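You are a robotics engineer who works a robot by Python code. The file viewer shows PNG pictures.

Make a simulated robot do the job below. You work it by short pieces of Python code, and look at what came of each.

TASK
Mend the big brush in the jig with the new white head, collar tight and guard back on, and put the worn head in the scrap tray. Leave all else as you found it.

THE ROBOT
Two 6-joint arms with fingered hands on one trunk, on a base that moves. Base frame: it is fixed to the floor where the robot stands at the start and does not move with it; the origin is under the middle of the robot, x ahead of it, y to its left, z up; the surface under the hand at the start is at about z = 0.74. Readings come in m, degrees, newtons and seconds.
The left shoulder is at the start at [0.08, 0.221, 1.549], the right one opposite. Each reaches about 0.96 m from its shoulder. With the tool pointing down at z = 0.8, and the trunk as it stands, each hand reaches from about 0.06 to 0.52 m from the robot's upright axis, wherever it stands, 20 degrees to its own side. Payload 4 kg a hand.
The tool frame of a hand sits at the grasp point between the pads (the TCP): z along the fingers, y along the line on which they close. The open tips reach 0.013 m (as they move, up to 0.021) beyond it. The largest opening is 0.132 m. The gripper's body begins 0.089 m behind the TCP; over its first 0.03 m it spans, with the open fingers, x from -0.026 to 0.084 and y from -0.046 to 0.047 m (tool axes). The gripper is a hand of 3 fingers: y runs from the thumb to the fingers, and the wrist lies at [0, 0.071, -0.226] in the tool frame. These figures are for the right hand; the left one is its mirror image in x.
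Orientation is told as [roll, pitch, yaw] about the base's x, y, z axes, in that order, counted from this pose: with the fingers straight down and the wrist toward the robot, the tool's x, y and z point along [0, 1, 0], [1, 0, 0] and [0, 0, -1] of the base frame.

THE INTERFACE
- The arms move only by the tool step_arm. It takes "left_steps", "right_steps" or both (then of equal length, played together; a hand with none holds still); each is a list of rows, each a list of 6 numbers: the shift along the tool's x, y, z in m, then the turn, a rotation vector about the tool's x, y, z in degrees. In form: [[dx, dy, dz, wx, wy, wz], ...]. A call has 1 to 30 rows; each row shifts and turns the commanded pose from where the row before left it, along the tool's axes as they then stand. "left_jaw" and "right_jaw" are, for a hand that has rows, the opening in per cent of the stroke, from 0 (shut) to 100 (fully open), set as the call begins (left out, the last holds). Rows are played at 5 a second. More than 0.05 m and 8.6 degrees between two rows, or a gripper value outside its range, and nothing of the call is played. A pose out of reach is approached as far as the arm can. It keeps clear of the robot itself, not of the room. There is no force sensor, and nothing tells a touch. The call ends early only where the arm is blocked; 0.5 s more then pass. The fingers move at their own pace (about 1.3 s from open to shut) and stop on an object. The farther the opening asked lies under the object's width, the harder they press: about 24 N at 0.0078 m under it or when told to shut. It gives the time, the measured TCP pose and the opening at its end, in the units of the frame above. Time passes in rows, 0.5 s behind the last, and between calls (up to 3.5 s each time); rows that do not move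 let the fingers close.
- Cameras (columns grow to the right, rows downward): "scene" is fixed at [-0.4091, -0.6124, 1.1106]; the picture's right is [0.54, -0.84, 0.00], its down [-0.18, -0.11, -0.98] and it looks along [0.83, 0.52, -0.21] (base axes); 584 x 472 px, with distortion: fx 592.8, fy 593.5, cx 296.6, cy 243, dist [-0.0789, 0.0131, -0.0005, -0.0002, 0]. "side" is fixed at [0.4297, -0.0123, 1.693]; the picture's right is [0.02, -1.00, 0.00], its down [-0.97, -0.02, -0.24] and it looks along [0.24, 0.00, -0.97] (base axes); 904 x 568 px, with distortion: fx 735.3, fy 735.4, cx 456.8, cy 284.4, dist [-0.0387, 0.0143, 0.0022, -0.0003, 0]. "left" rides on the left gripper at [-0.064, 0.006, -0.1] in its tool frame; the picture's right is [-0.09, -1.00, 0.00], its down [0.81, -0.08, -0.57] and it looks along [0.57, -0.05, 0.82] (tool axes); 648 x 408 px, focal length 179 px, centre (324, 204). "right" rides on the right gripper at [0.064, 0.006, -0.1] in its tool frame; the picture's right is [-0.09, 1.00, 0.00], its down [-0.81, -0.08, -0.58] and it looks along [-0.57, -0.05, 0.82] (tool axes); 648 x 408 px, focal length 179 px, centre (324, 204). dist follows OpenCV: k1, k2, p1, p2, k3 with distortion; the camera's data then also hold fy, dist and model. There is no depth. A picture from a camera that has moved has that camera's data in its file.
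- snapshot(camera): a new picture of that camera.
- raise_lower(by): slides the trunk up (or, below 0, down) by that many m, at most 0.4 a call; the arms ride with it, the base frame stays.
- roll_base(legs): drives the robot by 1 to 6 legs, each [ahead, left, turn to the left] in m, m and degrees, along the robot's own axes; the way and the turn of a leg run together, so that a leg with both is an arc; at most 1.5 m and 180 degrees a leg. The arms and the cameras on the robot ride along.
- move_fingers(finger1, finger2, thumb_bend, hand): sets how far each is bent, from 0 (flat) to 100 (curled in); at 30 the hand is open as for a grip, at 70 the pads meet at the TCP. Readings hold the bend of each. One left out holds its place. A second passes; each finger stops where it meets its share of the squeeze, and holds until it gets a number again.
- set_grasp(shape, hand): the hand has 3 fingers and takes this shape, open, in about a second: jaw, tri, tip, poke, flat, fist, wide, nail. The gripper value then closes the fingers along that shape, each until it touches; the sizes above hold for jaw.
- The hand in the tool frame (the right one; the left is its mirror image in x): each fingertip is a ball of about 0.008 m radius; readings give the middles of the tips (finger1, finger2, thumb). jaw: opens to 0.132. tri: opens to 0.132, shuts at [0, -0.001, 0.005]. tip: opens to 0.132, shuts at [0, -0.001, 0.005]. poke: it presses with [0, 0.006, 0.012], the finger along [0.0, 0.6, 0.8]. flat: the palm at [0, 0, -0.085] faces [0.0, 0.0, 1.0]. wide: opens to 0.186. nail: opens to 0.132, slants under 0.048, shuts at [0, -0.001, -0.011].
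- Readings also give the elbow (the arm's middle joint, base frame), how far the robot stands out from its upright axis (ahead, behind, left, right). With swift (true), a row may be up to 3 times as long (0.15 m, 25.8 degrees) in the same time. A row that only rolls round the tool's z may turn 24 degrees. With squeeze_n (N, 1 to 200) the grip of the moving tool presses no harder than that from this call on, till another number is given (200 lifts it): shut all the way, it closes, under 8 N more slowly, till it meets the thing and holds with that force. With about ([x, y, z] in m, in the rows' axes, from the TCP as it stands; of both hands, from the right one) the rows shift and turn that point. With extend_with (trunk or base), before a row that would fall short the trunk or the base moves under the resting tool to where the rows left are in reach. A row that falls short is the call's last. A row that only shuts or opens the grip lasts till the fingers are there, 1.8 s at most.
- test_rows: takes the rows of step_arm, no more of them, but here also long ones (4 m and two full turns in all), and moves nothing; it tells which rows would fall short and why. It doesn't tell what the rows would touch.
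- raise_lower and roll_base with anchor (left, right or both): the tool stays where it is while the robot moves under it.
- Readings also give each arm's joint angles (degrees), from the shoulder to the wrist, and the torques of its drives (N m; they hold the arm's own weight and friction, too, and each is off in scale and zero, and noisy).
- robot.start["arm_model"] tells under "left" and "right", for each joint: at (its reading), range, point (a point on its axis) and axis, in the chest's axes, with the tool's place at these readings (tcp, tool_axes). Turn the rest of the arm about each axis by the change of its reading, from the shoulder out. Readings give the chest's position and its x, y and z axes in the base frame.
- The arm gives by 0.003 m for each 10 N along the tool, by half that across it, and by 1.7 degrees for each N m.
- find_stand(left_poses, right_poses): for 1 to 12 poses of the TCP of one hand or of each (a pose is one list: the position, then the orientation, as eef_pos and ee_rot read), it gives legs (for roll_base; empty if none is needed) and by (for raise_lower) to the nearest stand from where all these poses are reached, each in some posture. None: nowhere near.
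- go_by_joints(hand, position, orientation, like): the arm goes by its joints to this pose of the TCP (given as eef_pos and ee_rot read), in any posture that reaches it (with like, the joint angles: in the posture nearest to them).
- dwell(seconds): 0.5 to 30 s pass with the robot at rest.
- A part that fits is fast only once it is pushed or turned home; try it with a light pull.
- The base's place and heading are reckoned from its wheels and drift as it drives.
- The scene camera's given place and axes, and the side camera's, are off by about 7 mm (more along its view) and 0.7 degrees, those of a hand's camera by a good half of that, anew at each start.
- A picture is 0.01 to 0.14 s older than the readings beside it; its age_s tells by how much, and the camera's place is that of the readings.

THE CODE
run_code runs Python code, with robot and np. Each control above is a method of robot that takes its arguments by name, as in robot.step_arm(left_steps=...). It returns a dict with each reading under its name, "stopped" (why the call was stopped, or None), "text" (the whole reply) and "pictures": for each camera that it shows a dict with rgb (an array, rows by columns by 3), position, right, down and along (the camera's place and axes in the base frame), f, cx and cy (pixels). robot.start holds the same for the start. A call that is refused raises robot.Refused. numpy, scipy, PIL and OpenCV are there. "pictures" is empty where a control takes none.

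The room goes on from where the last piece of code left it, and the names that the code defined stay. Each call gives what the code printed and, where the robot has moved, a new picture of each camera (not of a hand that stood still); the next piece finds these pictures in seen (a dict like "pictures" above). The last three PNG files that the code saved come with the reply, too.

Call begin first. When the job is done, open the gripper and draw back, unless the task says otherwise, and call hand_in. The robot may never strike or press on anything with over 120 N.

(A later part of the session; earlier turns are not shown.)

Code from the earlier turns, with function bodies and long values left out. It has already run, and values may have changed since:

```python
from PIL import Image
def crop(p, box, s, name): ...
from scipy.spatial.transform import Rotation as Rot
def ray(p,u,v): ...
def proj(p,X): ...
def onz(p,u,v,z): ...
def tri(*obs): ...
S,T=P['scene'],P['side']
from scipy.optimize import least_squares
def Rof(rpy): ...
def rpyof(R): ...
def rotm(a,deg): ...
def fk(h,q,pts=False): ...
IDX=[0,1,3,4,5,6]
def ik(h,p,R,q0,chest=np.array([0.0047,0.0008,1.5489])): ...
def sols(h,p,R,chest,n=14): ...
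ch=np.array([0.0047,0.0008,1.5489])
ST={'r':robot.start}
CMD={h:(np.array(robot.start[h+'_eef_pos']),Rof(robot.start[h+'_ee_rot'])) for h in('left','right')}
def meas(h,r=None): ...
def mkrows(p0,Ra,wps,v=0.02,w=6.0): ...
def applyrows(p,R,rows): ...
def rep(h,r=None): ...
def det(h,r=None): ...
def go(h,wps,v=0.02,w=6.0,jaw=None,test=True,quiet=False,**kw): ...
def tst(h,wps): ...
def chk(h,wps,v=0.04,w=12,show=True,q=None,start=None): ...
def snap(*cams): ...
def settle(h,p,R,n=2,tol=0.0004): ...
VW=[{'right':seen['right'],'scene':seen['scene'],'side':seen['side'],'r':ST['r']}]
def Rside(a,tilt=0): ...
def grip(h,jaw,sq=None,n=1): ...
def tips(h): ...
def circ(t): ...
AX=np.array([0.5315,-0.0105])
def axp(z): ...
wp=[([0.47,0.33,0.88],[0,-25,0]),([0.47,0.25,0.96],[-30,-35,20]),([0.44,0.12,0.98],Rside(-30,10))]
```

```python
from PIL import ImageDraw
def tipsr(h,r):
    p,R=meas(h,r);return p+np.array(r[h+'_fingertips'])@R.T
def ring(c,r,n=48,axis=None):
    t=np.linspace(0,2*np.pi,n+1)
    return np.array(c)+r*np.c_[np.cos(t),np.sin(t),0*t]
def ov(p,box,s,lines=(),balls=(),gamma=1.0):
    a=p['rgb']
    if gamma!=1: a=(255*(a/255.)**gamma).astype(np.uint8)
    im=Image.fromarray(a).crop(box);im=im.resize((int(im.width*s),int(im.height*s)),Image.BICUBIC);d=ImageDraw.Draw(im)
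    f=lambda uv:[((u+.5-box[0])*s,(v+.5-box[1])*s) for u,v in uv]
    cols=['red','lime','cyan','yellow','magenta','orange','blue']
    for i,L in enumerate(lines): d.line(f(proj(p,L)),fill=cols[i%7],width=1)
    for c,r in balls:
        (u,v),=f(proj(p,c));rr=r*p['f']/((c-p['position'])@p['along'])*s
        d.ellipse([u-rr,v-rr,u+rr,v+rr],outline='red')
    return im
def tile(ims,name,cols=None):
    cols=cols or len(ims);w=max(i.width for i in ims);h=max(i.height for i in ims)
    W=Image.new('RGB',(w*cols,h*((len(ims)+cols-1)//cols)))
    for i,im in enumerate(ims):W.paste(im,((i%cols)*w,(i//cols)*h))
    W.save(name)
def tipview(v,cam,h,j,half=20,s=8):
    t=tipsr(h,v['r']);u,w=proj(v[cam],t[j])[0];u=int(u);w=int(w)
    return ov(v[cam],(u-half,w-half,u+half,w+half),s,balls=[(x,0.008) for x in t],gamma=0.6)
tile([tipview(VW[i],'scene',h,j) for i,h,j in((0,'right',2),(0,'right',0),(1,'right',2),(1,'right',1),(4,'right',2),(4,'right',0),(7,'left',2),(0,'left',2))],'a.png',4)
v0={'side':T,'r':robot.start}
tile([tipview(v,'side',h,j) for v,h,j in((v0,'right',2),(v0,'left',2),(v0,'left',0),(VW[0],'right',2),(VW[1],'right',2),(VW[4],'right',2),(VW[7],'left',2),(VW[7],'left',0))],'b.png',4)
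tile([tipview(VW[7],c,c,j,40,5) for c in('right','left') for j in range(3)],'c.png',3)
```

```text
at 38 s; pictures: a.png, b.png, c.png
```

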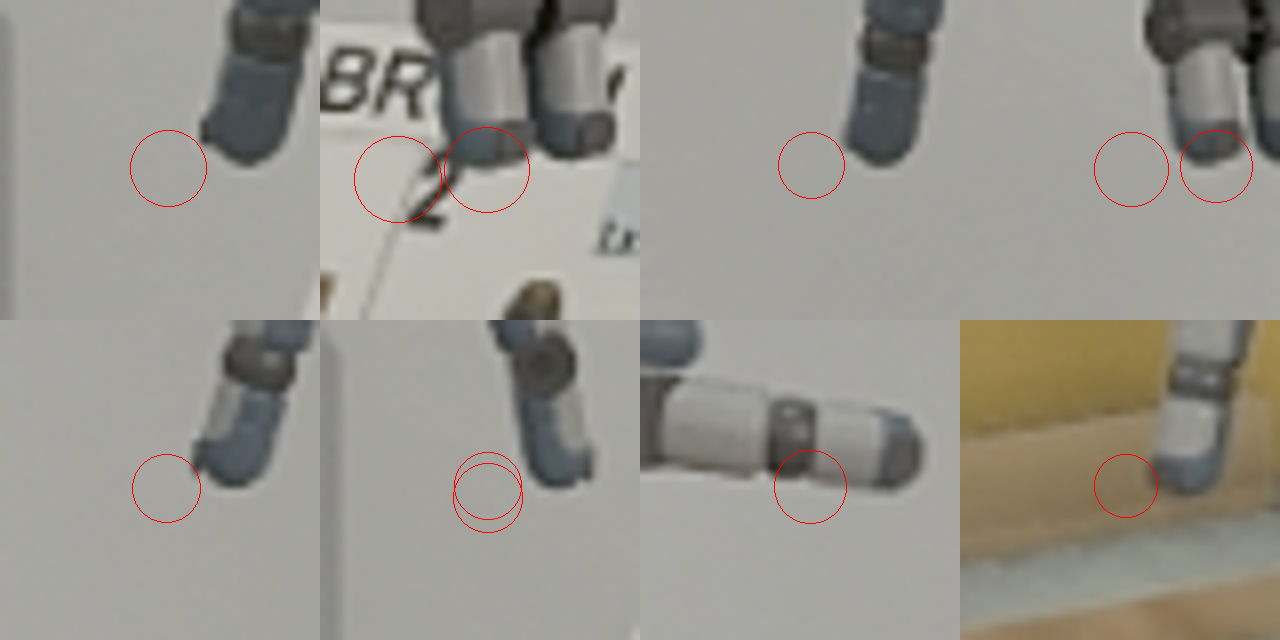

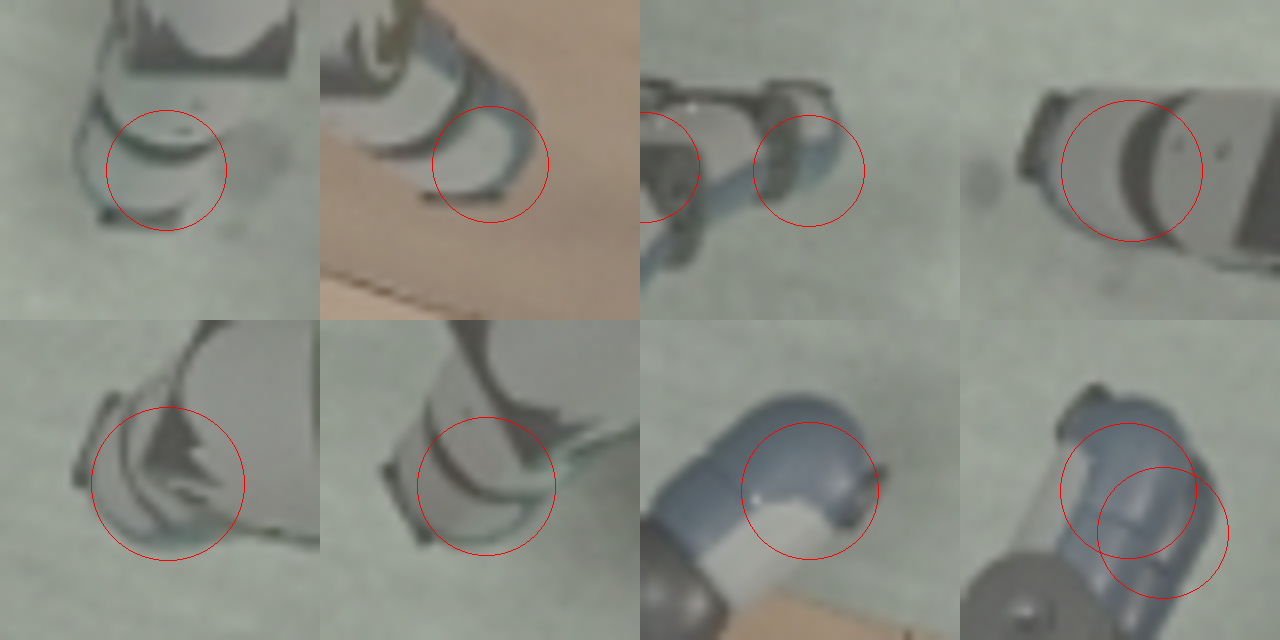

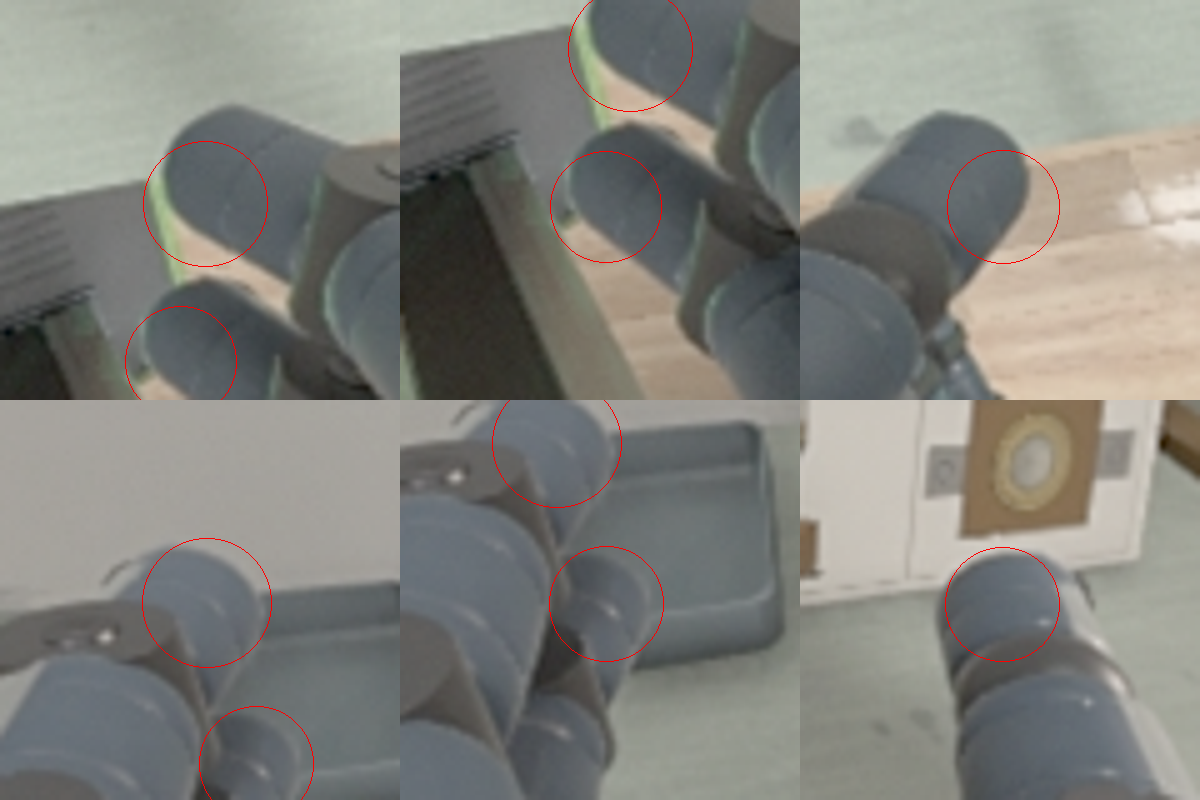

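```python
r=robot.raise_lower(by=-0.07,anchor='both');ST['r']=r
rep('left');rep('right');det('left');det('right')
zl=Rside(-30)[:,2]
wp=[(axp(0.94)-0.08*zl,Rside(-30,0))]
chk('left',wp)
go('left',wp);VW.append(snap('left','scene','side'))
wp=[(axp(0.92)-0.03*zl,Rside(-30,0))]
go('left',wp);VW.append(snap('left','scene','side'));det('left')
```

```text
left t 38.8 pos [0.4379 0.1201 0.9804] rot [-80.0, 0.0, 59.9] err mm [-2.1  0.1  0.4] deg [ 0.   0.  -0.1] w 0.1319 stop None
right t 38.8 pos [ 0.5301 -0.0102  1.1027] rot [0.3, -0.1, -110.0] err mm [-1.4  0.3  2.7] deg [-0.2 -0.2  0. ] w 0.0933 stop None
  q [19.6, -22.7, 0.0, 98.0, 82.6, -88.1, -8.2] tq [1.27, 1.63, 0.72, 7.37, 1.41, -0.29, -0.26] bend [30.0, 30.0, 30.0] tips [[-0.0125, 0.074, 0.0044], [0.012, 0.0741, 0.0049], [0.0, -0.075, 0.0043]] chest [0.0019, 0.0012, 1.5033]
  q [-18.7, 17.6, 0.0, 108.6, 30.2, -97.2, 140.4] tq [-0.36, 11.11, -0.27, 5.2, 0.32, 0.22, -0.11] bend [42.0, 42.0, 42.0] tips [[0.0124, 0.0538, 0.0054], [-0.0122, 0.0544, 0.005], [-0.0009, -0.0542, 0.0039]] chest [0.0019, 0.0012, 1.5033]
[0.447 0.09  0.967] [-83.   0.  60.] [ 11. -21.  92.  88. -80. -14.] 0.0
[0.455 0.06  0.953] [-87.   0.  60.] [  3. -18.  85.  94. -74. -21.] 0.0
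[0.462 0.03  0.94 ] [-90.  -0.  60.] [ -5. -15.  77. 102. -68. -30.] 0.0
left t 40.6 pos [0.4608 0.0293 0.9401] rot [-89.9, 0.2, 60.1] err mm [-1.4 -0.2  0.1] deg [-0.1  0.2  0.1] w 0.1319 stop None
left t 41.6 pos [0.503  0.002  0.9205] rot [-89.9, 0.1, 60.0] err mm [-2.5 -2.5  0.5] deg [-0.   0.1 -0. ] w 0.1319 stop None
  q [-9.6, -7.3, 0.0, 66.8, 106.1, -64.9, -34.2] tq [0.32, 7.3, 1.09, 6.57, 0.81, -0.38, -0.23] bend [30.0, 30.0, 30.0] tips [[-0.0125, 0.074, 0.0044], [0.012, 0.0741, 0.0049], [0.0, -0.075, 0.0043]] chest [0.0033, 0.001, 1.5046]
at 42 s; pictures: scene, left, side
```

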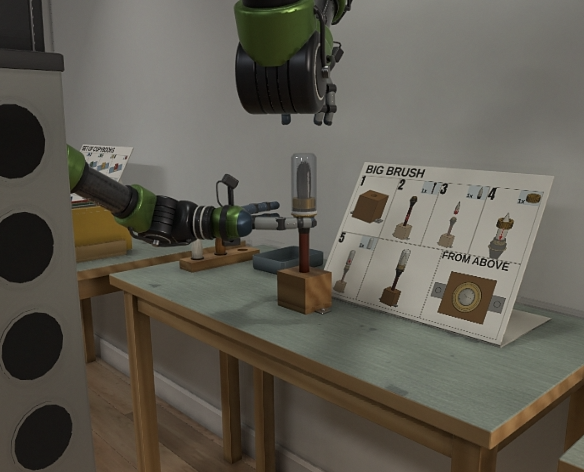

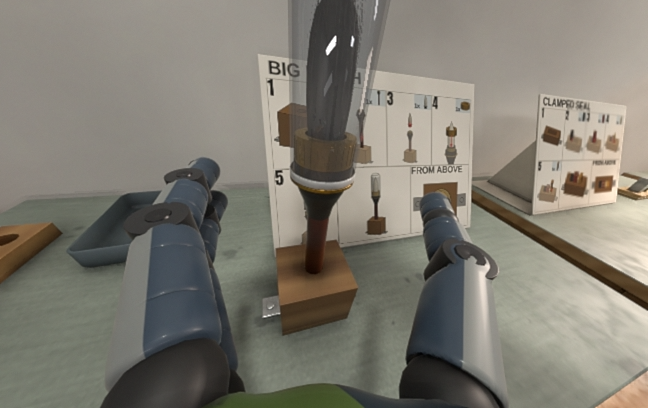

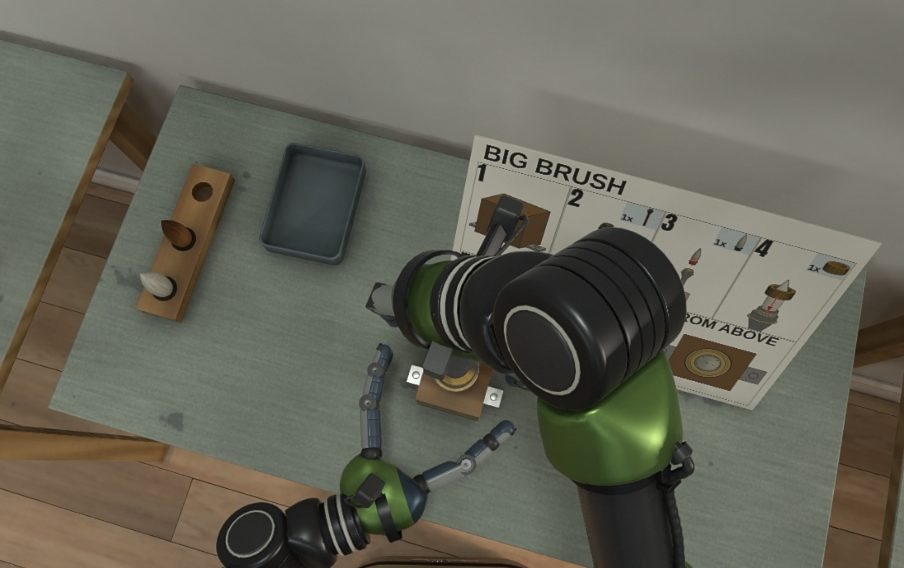

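```python
print(r['text'][:300])
CAMS=['scene','side','right','left']
COR={c:np.zeros(6) for c in CAMS}
def corr(p,cam,x=None):
    x=COR[cam] if x is None else x
    Rm=np.stack([p['right'],p['down'],p['along']],1)
    U,_,Vt=np.linalg.svd(Rm);Rm=U@Vt
    q=dict(p);q['position']=np.array(p['position'])+Rm@x[:3]
    R2=Rm@Rot.from_rotvec(x[3:]).as_matrix()
    q['right'],q['down'],q['along']=R2.T
    return q
def ov(p,box,s,lines=(),balls=(),gamma=1.0):
    a=p['rgb']
    if gamma!=1: a=(255*(a/255.)**gamma).astype(np.uint8)
    im=Image.fromarray(a).crop(box);im=im.resize((int(im.width*s),int(im.height*s)),Image.BICUBIC);d=ImageDraw.Draw(im)
    f=lambda uv:[((u-box[0])*s,(v-box[1])*s) for u,v in uv]
    cols=['red','lime','cyan','yellow','magenta','orange','blue']
    for i,L in enumerate(lines): d.line(f(proj(p,L)),fill=cols[i%7],width=1)
    for c,r in balls:
        (u,v),=f(proj(p,c));rr=r*p['f']/((c-p['position'])@p['along'])*s
        d.ellipse([u-rr,v-rr,u+rr,v+rr],outline='red')
    return im
KN=[] # known 3D point obs
for (i,h,j),d in zip(((0,'right',2),(0,'right',0),(1,'right',2),(1,'right',1),(4,'right',2),(4,'right',1),(7,'left',2),(0,'left',2)),((10.1,-5),(10.9,-6.5),(8.75,-4),(9.5,-5.25),(8.5,-4.25),(8.5,-5.4),(9.4,-4.1),(7.75,-2.75))):
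    X=tipsr(h,VW[i]['r'])[j];KN.append(('scene',S,X,proj(S,X)[0]+d+0.5,0.8))
for (v,h,j),d in zip(((v0,'right',2),(VW[0],'right',2),(VW[7],'left',2),(VW[7],'left',0),(v0,'left',2),(v0,'left',0)),((-3.9,-1.2),(-3.3,-1.3),(-1.6,-3.5),(-.4,-3.1),(-1.6,-3.4),(-2.5,-4.4))):
    X=tipsr(h,v['r'])[j];KN.append(('side',T,X,proj(T,X)[0]+d+0.5,1.5))
OB=[]
def add(cam,p,box,s,off=(0,0),sig=0.5,**pts):
    for n,(x,y) in pts.items(): OB.append((n,cam,p,np.array([box[0]+(x-off[0])/s,box[1]+(y-off[1])/s]),sig))
add('side',T,(400,320),8,A=(250,190),B=(755,330),C=(635,783),D=(122,637),sR=(750,615))
add('side',T,(400,120),2.5,bTR=(1203,307),bBR=(881,724),bBL=(97,508))
add('side',T,(110,120),4,wt=(121,615),bt=(205,402),hole=(370,287),r1=(106,755),r2=(265,800),r3=(481,213))
add('scene',S,(260,130),4,D=(70,563),C=(182,597),B=(288,568),sR=(253,722),bBR=(965,862),bTR=(1177,185))
add('scene',S,(170,205),8,wt=(209,182),bt=(396,146),hole=(581,357),r1=(78,437),r2=(172,462),r3=(717,358))
add('right',VW[0]['right'],(0,70),5,A=(788,203),B=(1028,148),C=(1141,375),D=(929,422),sR=(1202,228),bBL=(840,53))
add('right',VW[1]['right'],(200,20),2.5,A=(250,201),B=(356,181),C=(367,280),bBL=(243,144))
add('right',VW[2]['right'],(200,20),2.5,(650,0),A=(885,214),B=(1017,186),C=(1031,311),bBL=(877,142))
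add('right',VW[3]['right'],(200,20),2.5,(0,650),A=(229,908),B=(334,818),C=(398,922),bBL=(201,842))
add('right',VW[4]['right'],(200,20),2.5,(650,650),A=(944,821),B=(1042,918),D=(874,925),bBL=(978,760))
def BA():
    names=sorted({o[0] for o in OB})
    X0=[tri(*[(corr(o[2],o[1]),*o[3]) for o in OB if o[0]==n])[0] for n in names]
    def f(x,show=False):
        C={c:x[6*i:6*i+6] for i,c in enumerate(CAMS)};XX=dict(zip(names,x[24:].reshape(-1,3)))
        res=[]
        for c in CAMS:
            k=1 if c in('scene','side') else 0.6
            res+=list(C[c][:3]/(0.006*k))+list(C[c][3:]/np.radians(0.6*k))
        cache={}
        def cp(p,c):
            if id(p) not in cache: cache[id(p)]=corr(p,c,C[c])
            return cache[id(p)]
        for c,p,X,uv,sg in KN: res+=list((proj(cp(p,c),X)[0]-uv)/sg)
        for n,c,p,uv,sg in OB:
            e=(proj(cp(p,c),XX[n])[0]-uv);res+=list(e/sg)
            if show and np.abs(e).max()>1: print(n,c,e)
        for g in EXTRA: res+=list(g(C,XX))
        return np.array(res)
    s=least_squares(f,np.r_[np.concatenate([COR[c] for c in CAMS]),np.ravel(X0)],loss='soft_l1',x_scale=0.005)
    for i,c in enumerate(CAMS): COR[c]=s.x[6*i:6*i+6];print(c,COR[c][:3]*1000,np.degrees(COR[c][3:]))
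    f(s.x,True);print('rms',np.sqrt(np.mean(s.fun**2)))
    return dict(zip(names,s.x[24:].reshape(-1,3)))
EXTRA=[]
PT=BA()
for n,X in PT.items():print(n,X)
print('jig centre',(PT['A']+PT['B']+PT['C']+PT['D'])/4)
tile([ov(VW[7]['left'],(290,170,410,270),6),ov(VW[8]['left'],(250,200,370,300),6),ov(VW[9]['left'],(250,230,370,340),6)],'a.png',2)
tile([ov(VW[7]['left'],(60,170,180,300),6),ov(VW[1]['right'],(60,30,190,170),6)],'b.png',2)
```

```text
time: 38.8
left_eef_pos: [0.4379, 0.1201, 0.9804]
left_ee_rot: [-80.0, 0.0, 59.9]
left_grip_width: 0.1319
left_shape: jaw
left_bend: [30.0, 30.0, 30.0]
left_fingertips: [[-0.0125, 0.074, 0.0044], [0.012, 0.0741, 0.0049], [0.0, -0.075, 0.0043]]
left_joint angles: [19.6, -22.7, 0.0, 98.0, 82.6, -88.1,
scene [-11.4755   5.2164   6.2587] [-0.0799 -0.3832  0.4666]
side [-1.8458 -0.7124 -2.8812] [-0.1063  0.179  -0.3595]
right [-2.0213 -0.0692  4.3207] [-0.4888  0.0985  0.2128]
left [-0. -0. -0.] [-0. -0. -0.]
A right [-0.0558  1.6185]
C right [-0.1549 -1.112 ]
A right [-0.3173 -1.2596]
rms 0.7082680670071354
A [0.5754 0.0195 0.8093]
B [ 0.5551 -0.0567  0.8096]
C [ 0.4876 -0.0399  0.8096]
D [0.5075 0.0372 0.8108]
bBL [0.6119 0.0128 0.7477]
bBR [ 0.5097 -0.395   0.7436]
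bTR [ 0.6552 -0.4323  1.0043]
bt [0.7137 0.3545 0.8442]
hole [0.7821 0.3373 0.7652]
r1 [0.6192 0.4065 0.7639]
r2 [0.605  0.3522 0.7657]
r3 [0.8105 0.3029 0.7632]
sR [ 0.5182 -0.06    0.7436]
wt [0.6464 0.3726 0.8421]
jig centre [ 0.5314 -0.01    0.8098]
at 42 s; pictures: a.png, b.png
```

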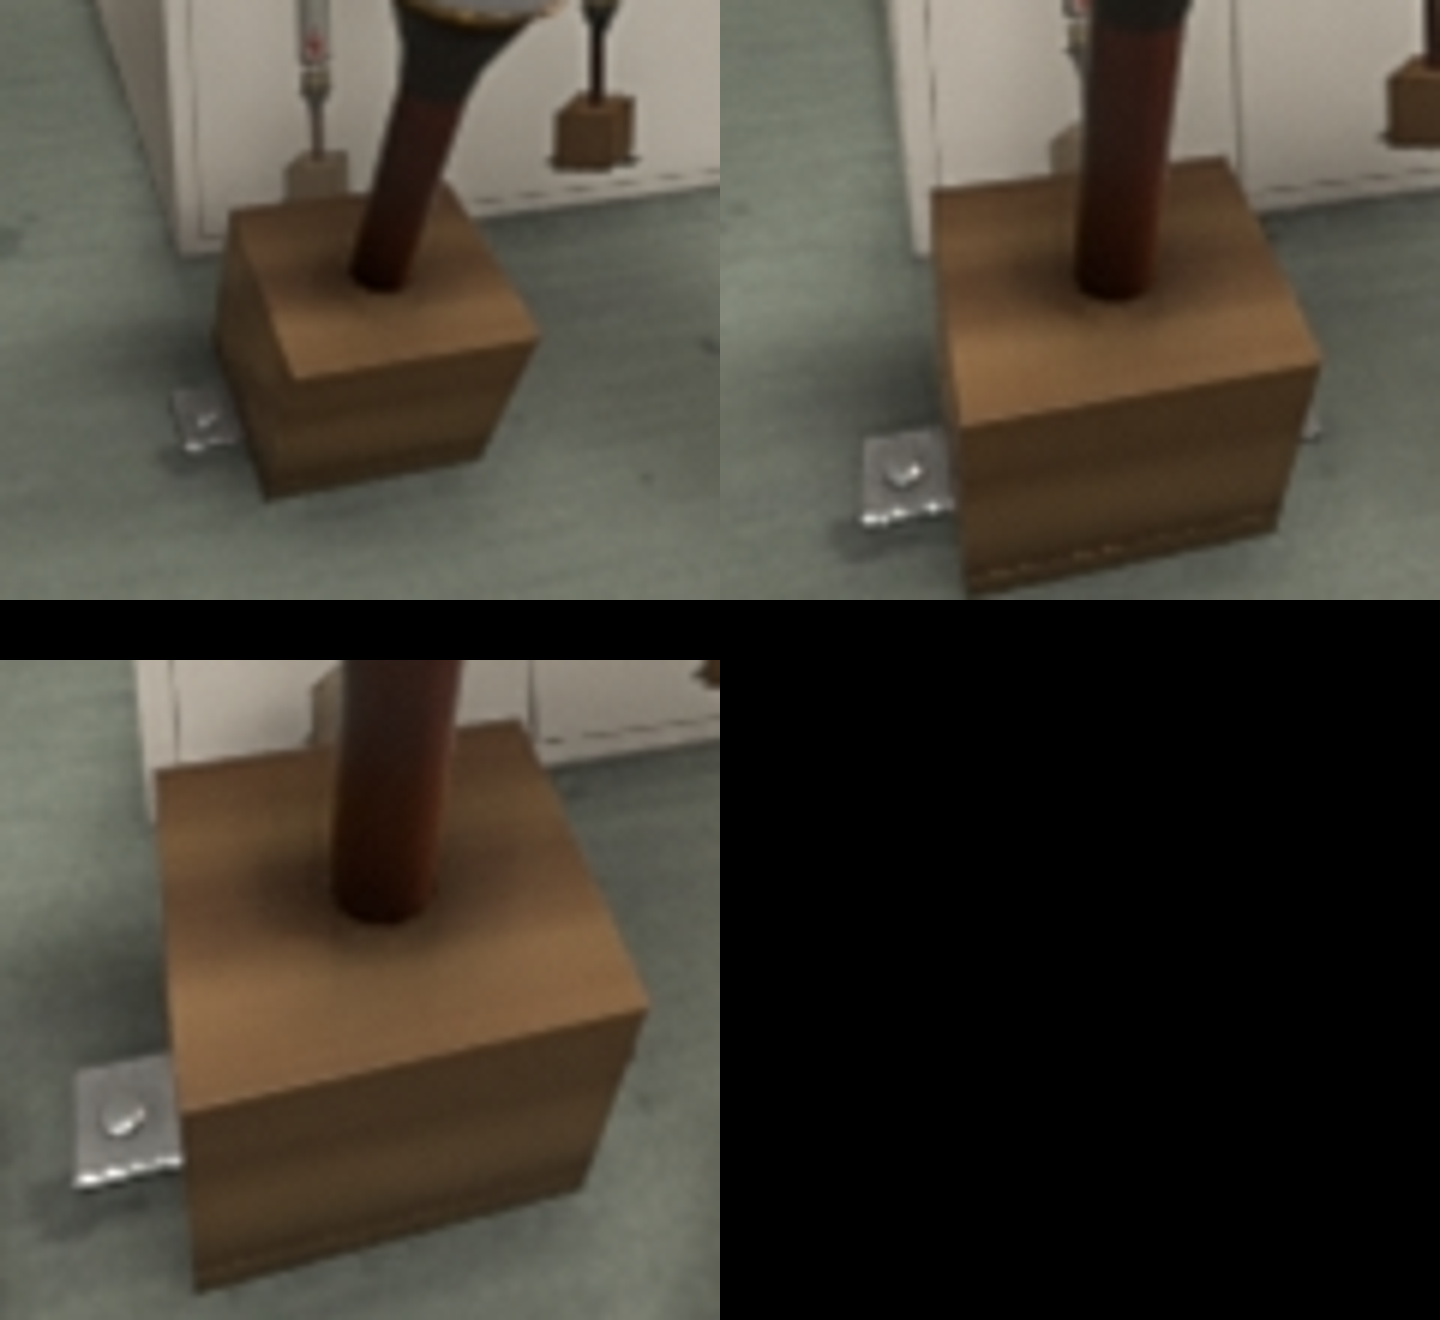

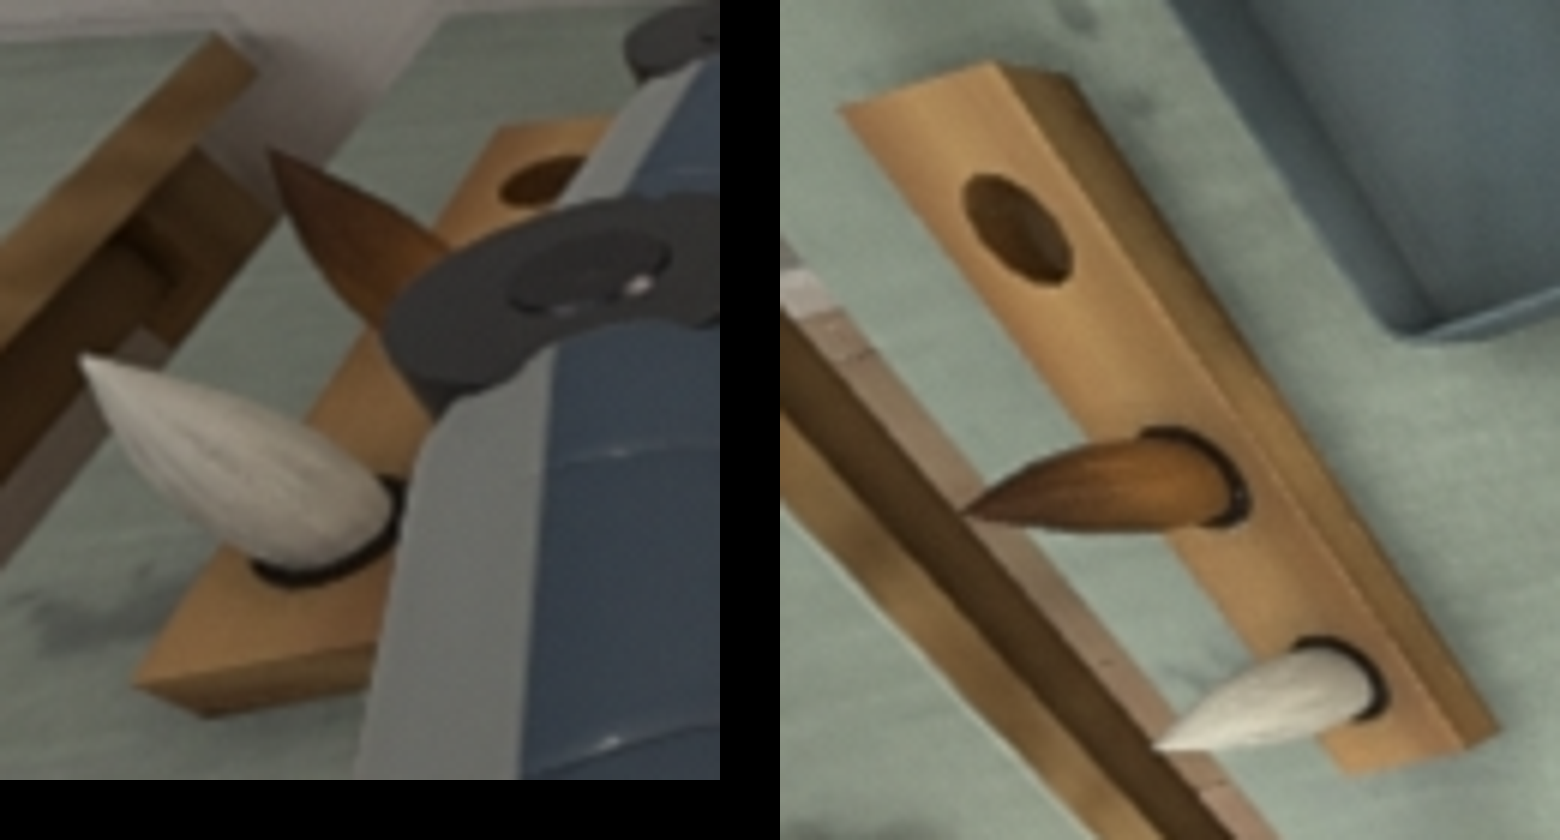

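```python
add('left',VW[7]['left'],(290,170),6,A=(231,211),C=(540,335),D=(296,379),sL=(205,416),bBL=(183,254))
add('left',VW[8]['left'],(250,200),6,(720,0),A=(932,190),B=(1223,157),C=(1322,359),D=(961,428),sL=(904,469))
add('left',VW[9]['left'],(250,230),6,(0,660),A=(156,770),B=(518,720),C=(650,1008),D=(183,1114),sL=(123,1115))
add('side',T,(400,320),8,sL=(128,440))
add('left',VW[7]['left'],(60,170),6,wt=(80,354),bt=(268,146),r1=(132,685),sig=0.8)
add('right',VW[1]['right'],(60,30),6,(780,0),wt=(1150,747),bt=(960,513),hole=(1018,229),r3=(998,62),r2=(1464,749),r1=(1344,773),sig=0.8)
def tipl(C,XX):
    v=VW[7];t=tipsr('left',v['r']);p=corr(v['left'],'left',C['left'])
    return np.r_[(proj(p,t[2])[0]-(proj(v['left'],t[2])[0]+[0.8,1.7]))/1.2,(proj(p,t[0])[0]-(proj(v['left'],t[0])[0]+[-1.5,2.0]))/1.5]
EXTRA=[tipl]
PT=BA()
for n,X in PT.items():print(n,X)
print('jig centre',(PT['A']+PT['B']+PT['C']+PT['D'])/4)
def C_(v,c): return corr(v[c],c)
Sc=corr(S,'scene');Tc=corr(T,'side')
def zon(p,u,v,xy=None):
    xy=AX if xy is None else xy
    o,r=ray(p,u,v);t=((xy-o[:2])@r[:2])/(r[:2]@r[:2]);X=o+t*r
    return X
for n,(x,y) in dict(gtop=(340,133),htop=(340,212),ctopL=(228,580),ctopR=(453,580),cbotL=(228,680),ringL=(212,742),ringR=(469,742),cone=(340,935),gL=(213,300),gR=(468,300),hL=(270,400),hR=(410,400)).items():
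    print(n,zon(Sc,270+x/10,140+y/10))
L=[ring(axp(z),r) for z,r in((0.957,0.021),(0.938,0.021),(0.926,0.0235),(0.890,0.0095))]
tile([ov(C_(VW[9],'left'),(260,90,390,250),7,L),ov(C_(VW[9],'left'),(260,90,390,250),7,gamma=0.7)],'a.png')
```

```text
scene [-14.4987   2.0912   4.524 ] [-0.2767 -0.2372  0.6336]
side [-1.5614 -3.4654 -2.4631] [-0.3259  0.1877 -0.2031]
right [-1.8297  1.1374  6.3606] [-0.1743  0.1356  0.1579]
left [-0.7995 -1.6969  3.0985] [ 0.3342 -0.0696  0.0597]
A right [0.0096 1.7674]
A right [-0.1963 -1.5362]
B right [ 0.5457 -1.0862]
sL left [-1.0168  0.8237]
rms 0.8145055116332954
A [0.5749 0.0195 0.8077]
B [ 0.5546 -0.0569  0.8082]
C [ 0.4871 -0.0399  0.8089]
D [0.5067 0.0371 0.8092]
bBL [0.6116 0.0128 0.7463]
bBR [ 0.5079 -0.3954  0.7425]
bTR [ 0.6543 -0.4332  1.0031]
bt [0.7147 0.3542 0.842 ]
hole [0.7826 0.3368 0.7632]
r1 [0.6199 0.4068 0.7628]
r2 [0.6056 0.3524 0.7646]
r3 [0.8103 0.3023 0.761 ]
sL [0.5435 0.0405 0.7431]
sR [ 0.5174 -0.0601  0.7426]
wt [0.6472 0.3721 0.8421]
jig centre [ 0.5308 -0.01    0.8085]
gtop [ 0.5317 -0.0108  1.0365]
htop [ 0.5316 -0.0107  1.0219]
ctopL [0.5198 0.0076 0.953 ]
ctopR [ 0.5422 -0.0285  0.9525]
cbotL [0.5196 0.0078 0.9339]
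ringL [0.5178 0.0104 0.922 ]
ringR [ 0.5436 -0.031   0.9215]
cone [ 0.531  -0.0096  0.8843]
gL [0.5186 0.0093 1.0058]
gR [ 0.5438 -0.0312  1.0053]
hL [0.5244 0.0007 0.9869]
hR [ 0.5383 -0.0217  0.9866]
at 42 s; pictures: a.png
```

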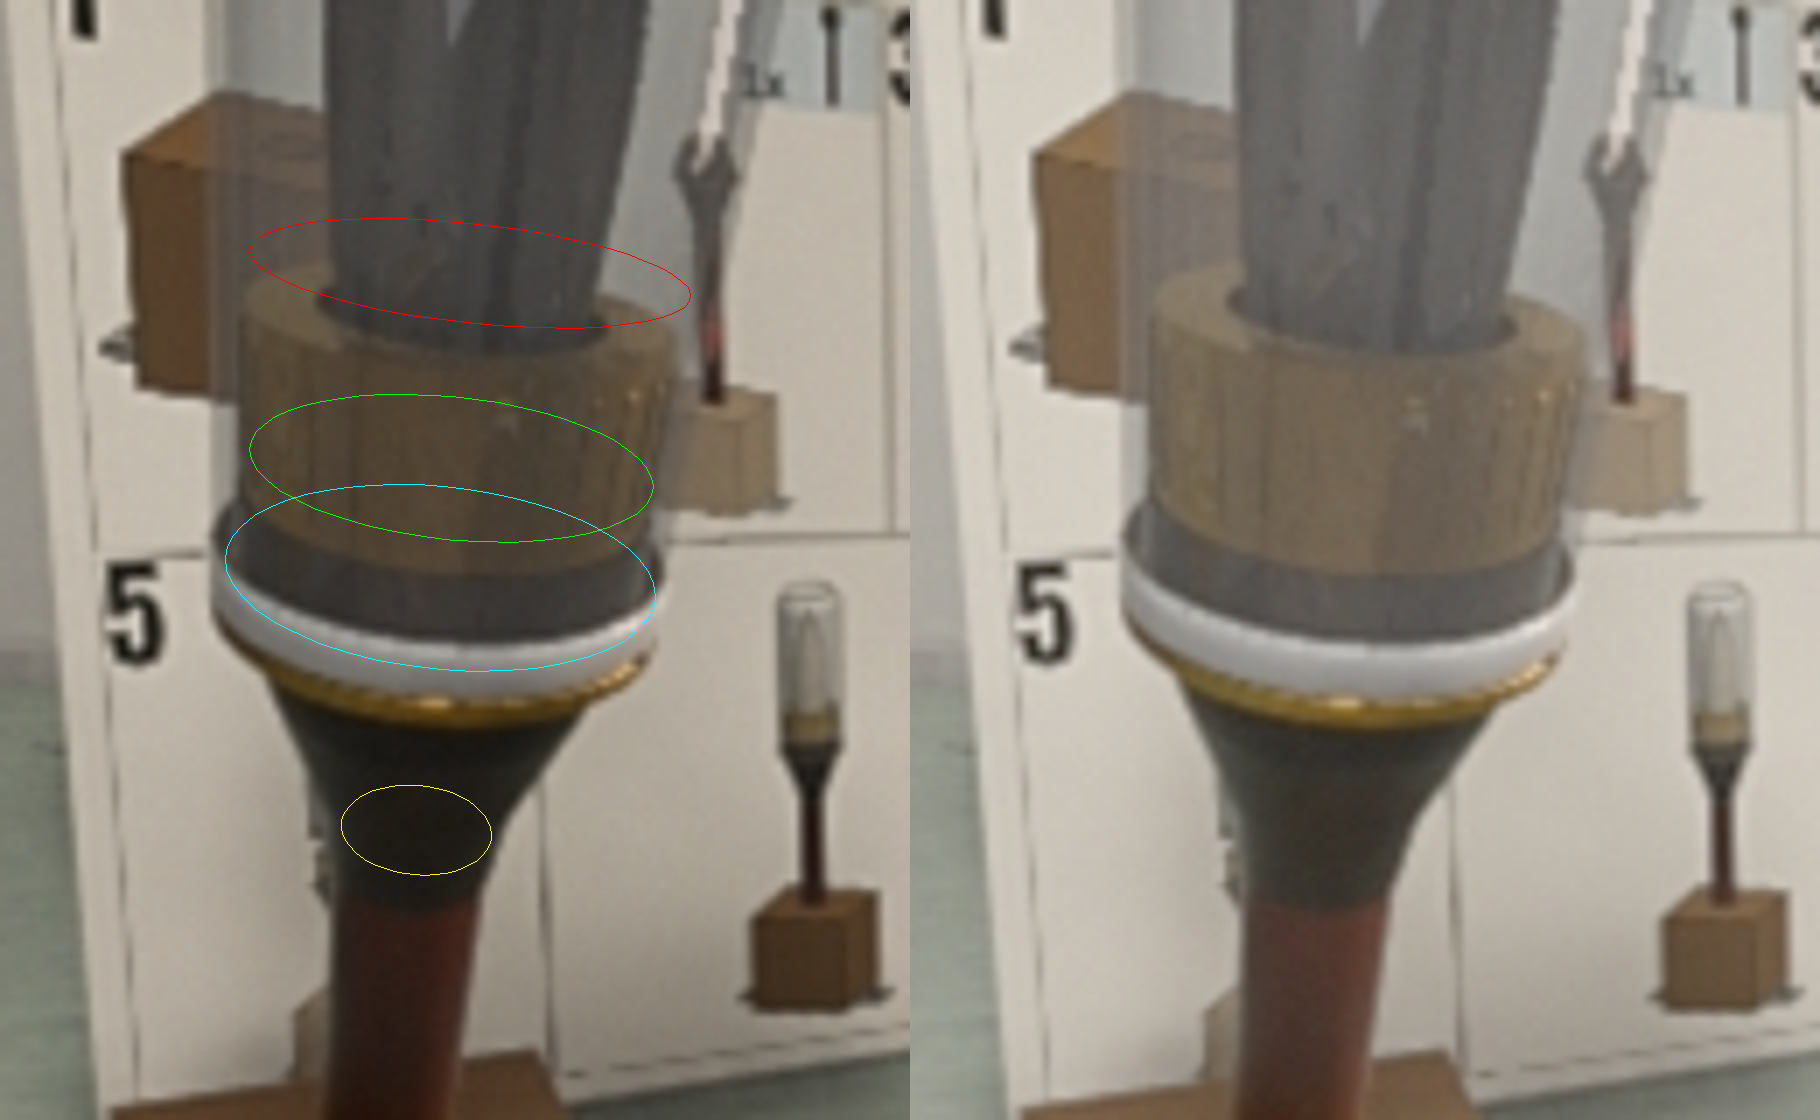

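```python
AX=np.array([0.5313,-0.0103])
go('right',[(axp(1.02),[0,0,-110]),(axp(1.003),[0,0,-110])],v=0.015,jaw=55)
settle('right',axp(1.003),[0,0,-110],3)
a0=snap('left','scene')
grip('right',0,4,n=6);rep('right');det('right');print(circ(tips('right')))
grip('right',0,16,n=3);rep('right');det('right');print(circ(tips('right')))
GUARD_GRIP=(meas('right'),CMD['right'],ST['r'])
a1=snap('left','scene','right')
go('right',[(CMD['right'][0]+[0,0,0.005],CMD['right'][1])],v=0.001);det('right')
a2=snap('left','scene','right')
tile([ov(a['left'],(260,90,390,290),4.5,gamma=0.7) for a in(a0,a1,a2)],'a.png')
```

```text
right t 43.8 pos [ 0.5301 -0.0109  1.0049] rot [0.3, -0.1, -110.0] err mm [-1.2 -0.6  1.9] deg [-0.2 -0.2  0. ] w 0.0732 stop None
right settled [ 0.53  -0.011  1.002] [   0.2   -0.2 -110.1] off mm [-1.3 -0.7 -1. ]
right t 47.8 pos [ 0.5302 -0.0106  1.0019] rot [0.2, -0.1, -110.1] err mm [-1.2  0.4  1.1] deg [-0.3 -0.1 -0.3] w 0.0418 stop None
  q [-18.7, 11.8, 0.0, 98.7, 30.2, -83.8, 132.6] tq [0.0, 9.65, 0.35, 6.46, 0.19, 0.03, -0.05] bend [58.0, 57.0, 57.0] tips [[0.0118, 0.0283, 0.0047], [-0.0117, 0.0285, 0.0049], [0.0007, -0.0321, 0.0043]] chest [0.0031, 0.0013, 1.5046]
(array([ 0.5303, -0.0099]), np.float64(0.031398062580027995))
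right t 48.5 pos [ 0.5303 -0.0105  1.0015] rot [0.2, -0.2, -110.1] err mm [-1.1  0.5  0.7] deg [-0.3 -0.1 -0.3] w 0.0414 stop None
  q [-18.7, 11.8, 0.0, 98.6, 30.1, -83.7, 132.6] tq [0.14, 8.9, -0.7, 6.45, 0.13, -0.01, -0.03] bend [59.0, 58.0, 57.0] tips [[0.0118, 0.0272, 0.0053], [-0.012, 0.0282, 0.0052], [0.0008, -0.0309, 0.0041]] chest [0.0034, 0.0015, 1.5046]
(array([ 0.5293, -0.0097]), np.float64(0.03055796384325244))
right t 49.8 pos [ 0.5299 -0.0128  1.0067] rot [0.1, -0.2, -110.1] err mm [-1.5 -1.8  0.9] deg [-0.3  0.  -0.3] w 0.042 stop None
  q [-18.6, 12.0, 0.0, 99.3, 30.2, -84.5, 132.9] tq [0.1, 9.88, -0.63, 6.85, 0.32, 0.1, 0.04] bend [58.0, 58.0, 57.0] tips [[0.0118, 0.0272, 0.0053], [-0.0114, 0.0286, 0.0051], [-0.0004, -0.0293, 0.003]] chest [0.0031, 0.0011, 1.5046]
at 50 s; pictures: scene, right, side, a.png
```

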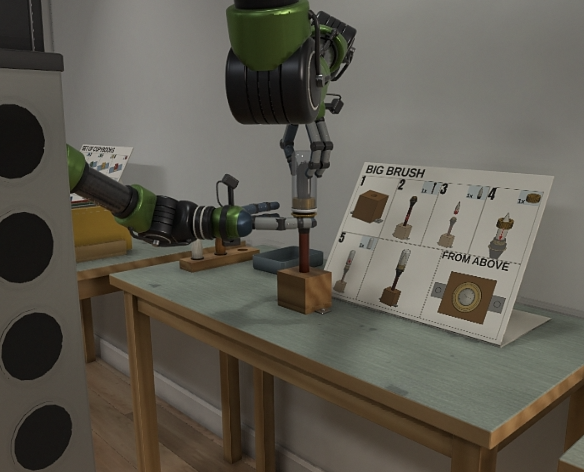

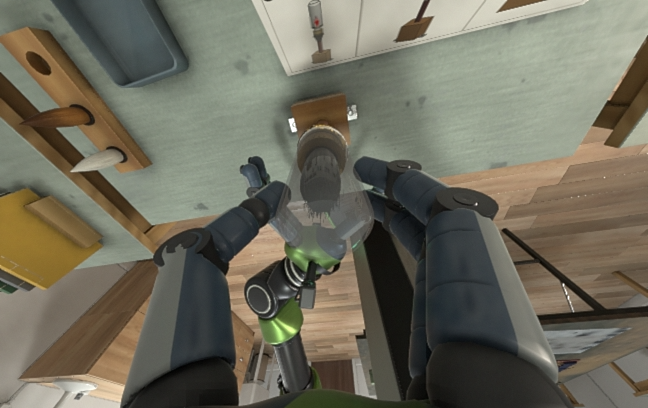

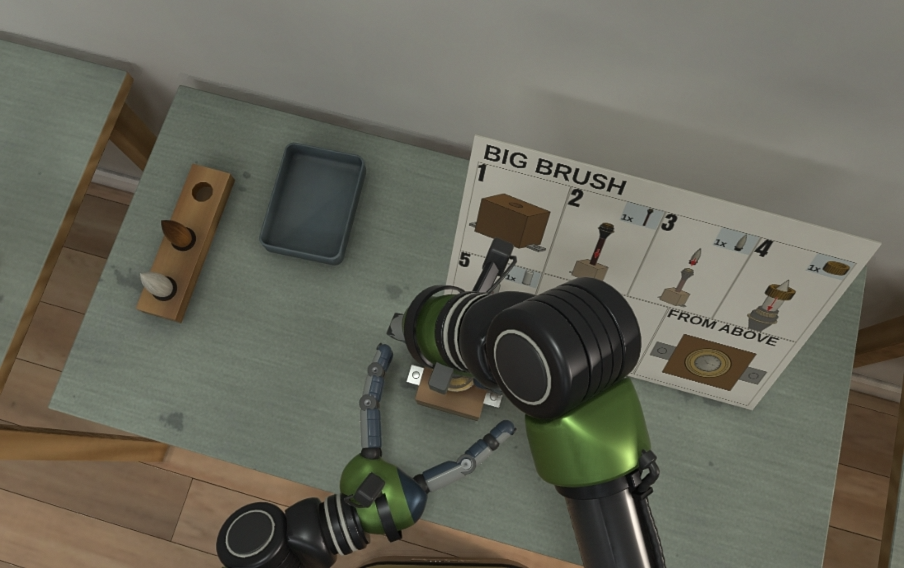

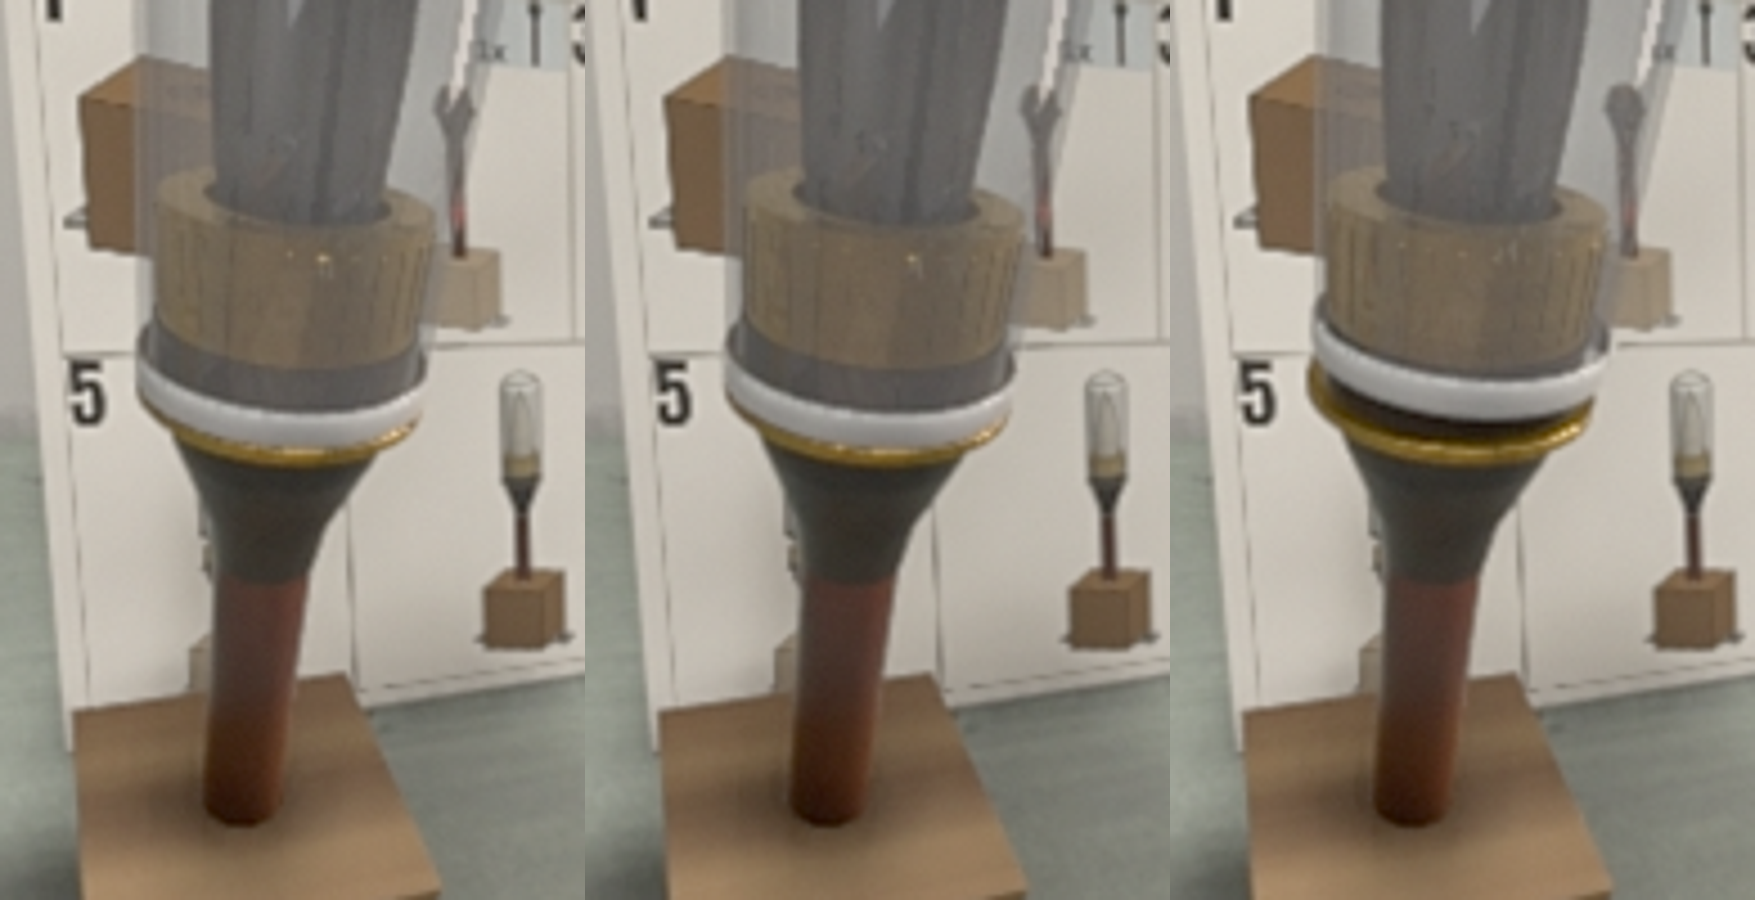

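```python
go('right',[(CMD['right'][0]+[0.0005,0.001,0.03],CMD['right'][1])],v=0.003);det('right')
a3=snap('left')
go('right',[(CMD['right'][0]+[0,0,0.09],CMD['right'][1])],v=0.006);det('right')
a4=snap('left','scene','right')
tile([ov(a['left'],(260,0,400,230),4.5,gamma=0.7) for a in(a3,a4)],'a.png')
```

```text
right t 52.4 pos [ 0.5311 -0.0101  1.0383] rot [0.1, -0.2, -110.1] err mm [-0.8 -0.1  2.5] deg [-0.3  0.  -0.3] w 0.0419 stop None
  q [-18.8, 13.5, 0.0, 102.5, 30.0, -88.5, 135.3] tq [-0.07, 10.35, -0.31, 6.2, 0.31, 0.27, -0.05] bend [58.0, 58.0, 57.0] tips [[0.0118, 0.0272, 0.0053], [-0.0114, 0.0286, 0.0051], [-0.0003, -0.0293, 0.0037]] chest [0.0029, 0.0011, 1.5046]
right t 55.9 pos [ 0.531  -0.0102  1.1282] rot [0.2, -0.1, -110.1] err mm [-0.9 -0.2  2.4] deg [-0.3 -0.1 -0.3] w 0.0413 stop None
  q [-18.8, 19.6, 0.0, 110.4, 30.5, -100.6, 142.4] tq [0.02, 11.0, -0.33, 5.62, 0.21, 0.3, -0.09] bend [58.0, 58.0, 57.0] tips [[0.0118, 0.0272, 0.0053], [-0.0127, 0.0283, 0.0046], [0.0, -0.0299, 0.0045]] chest [0.0031, 0.0012, 1.5046]
at 56 s; pictures: scene, right, side, a.png
```

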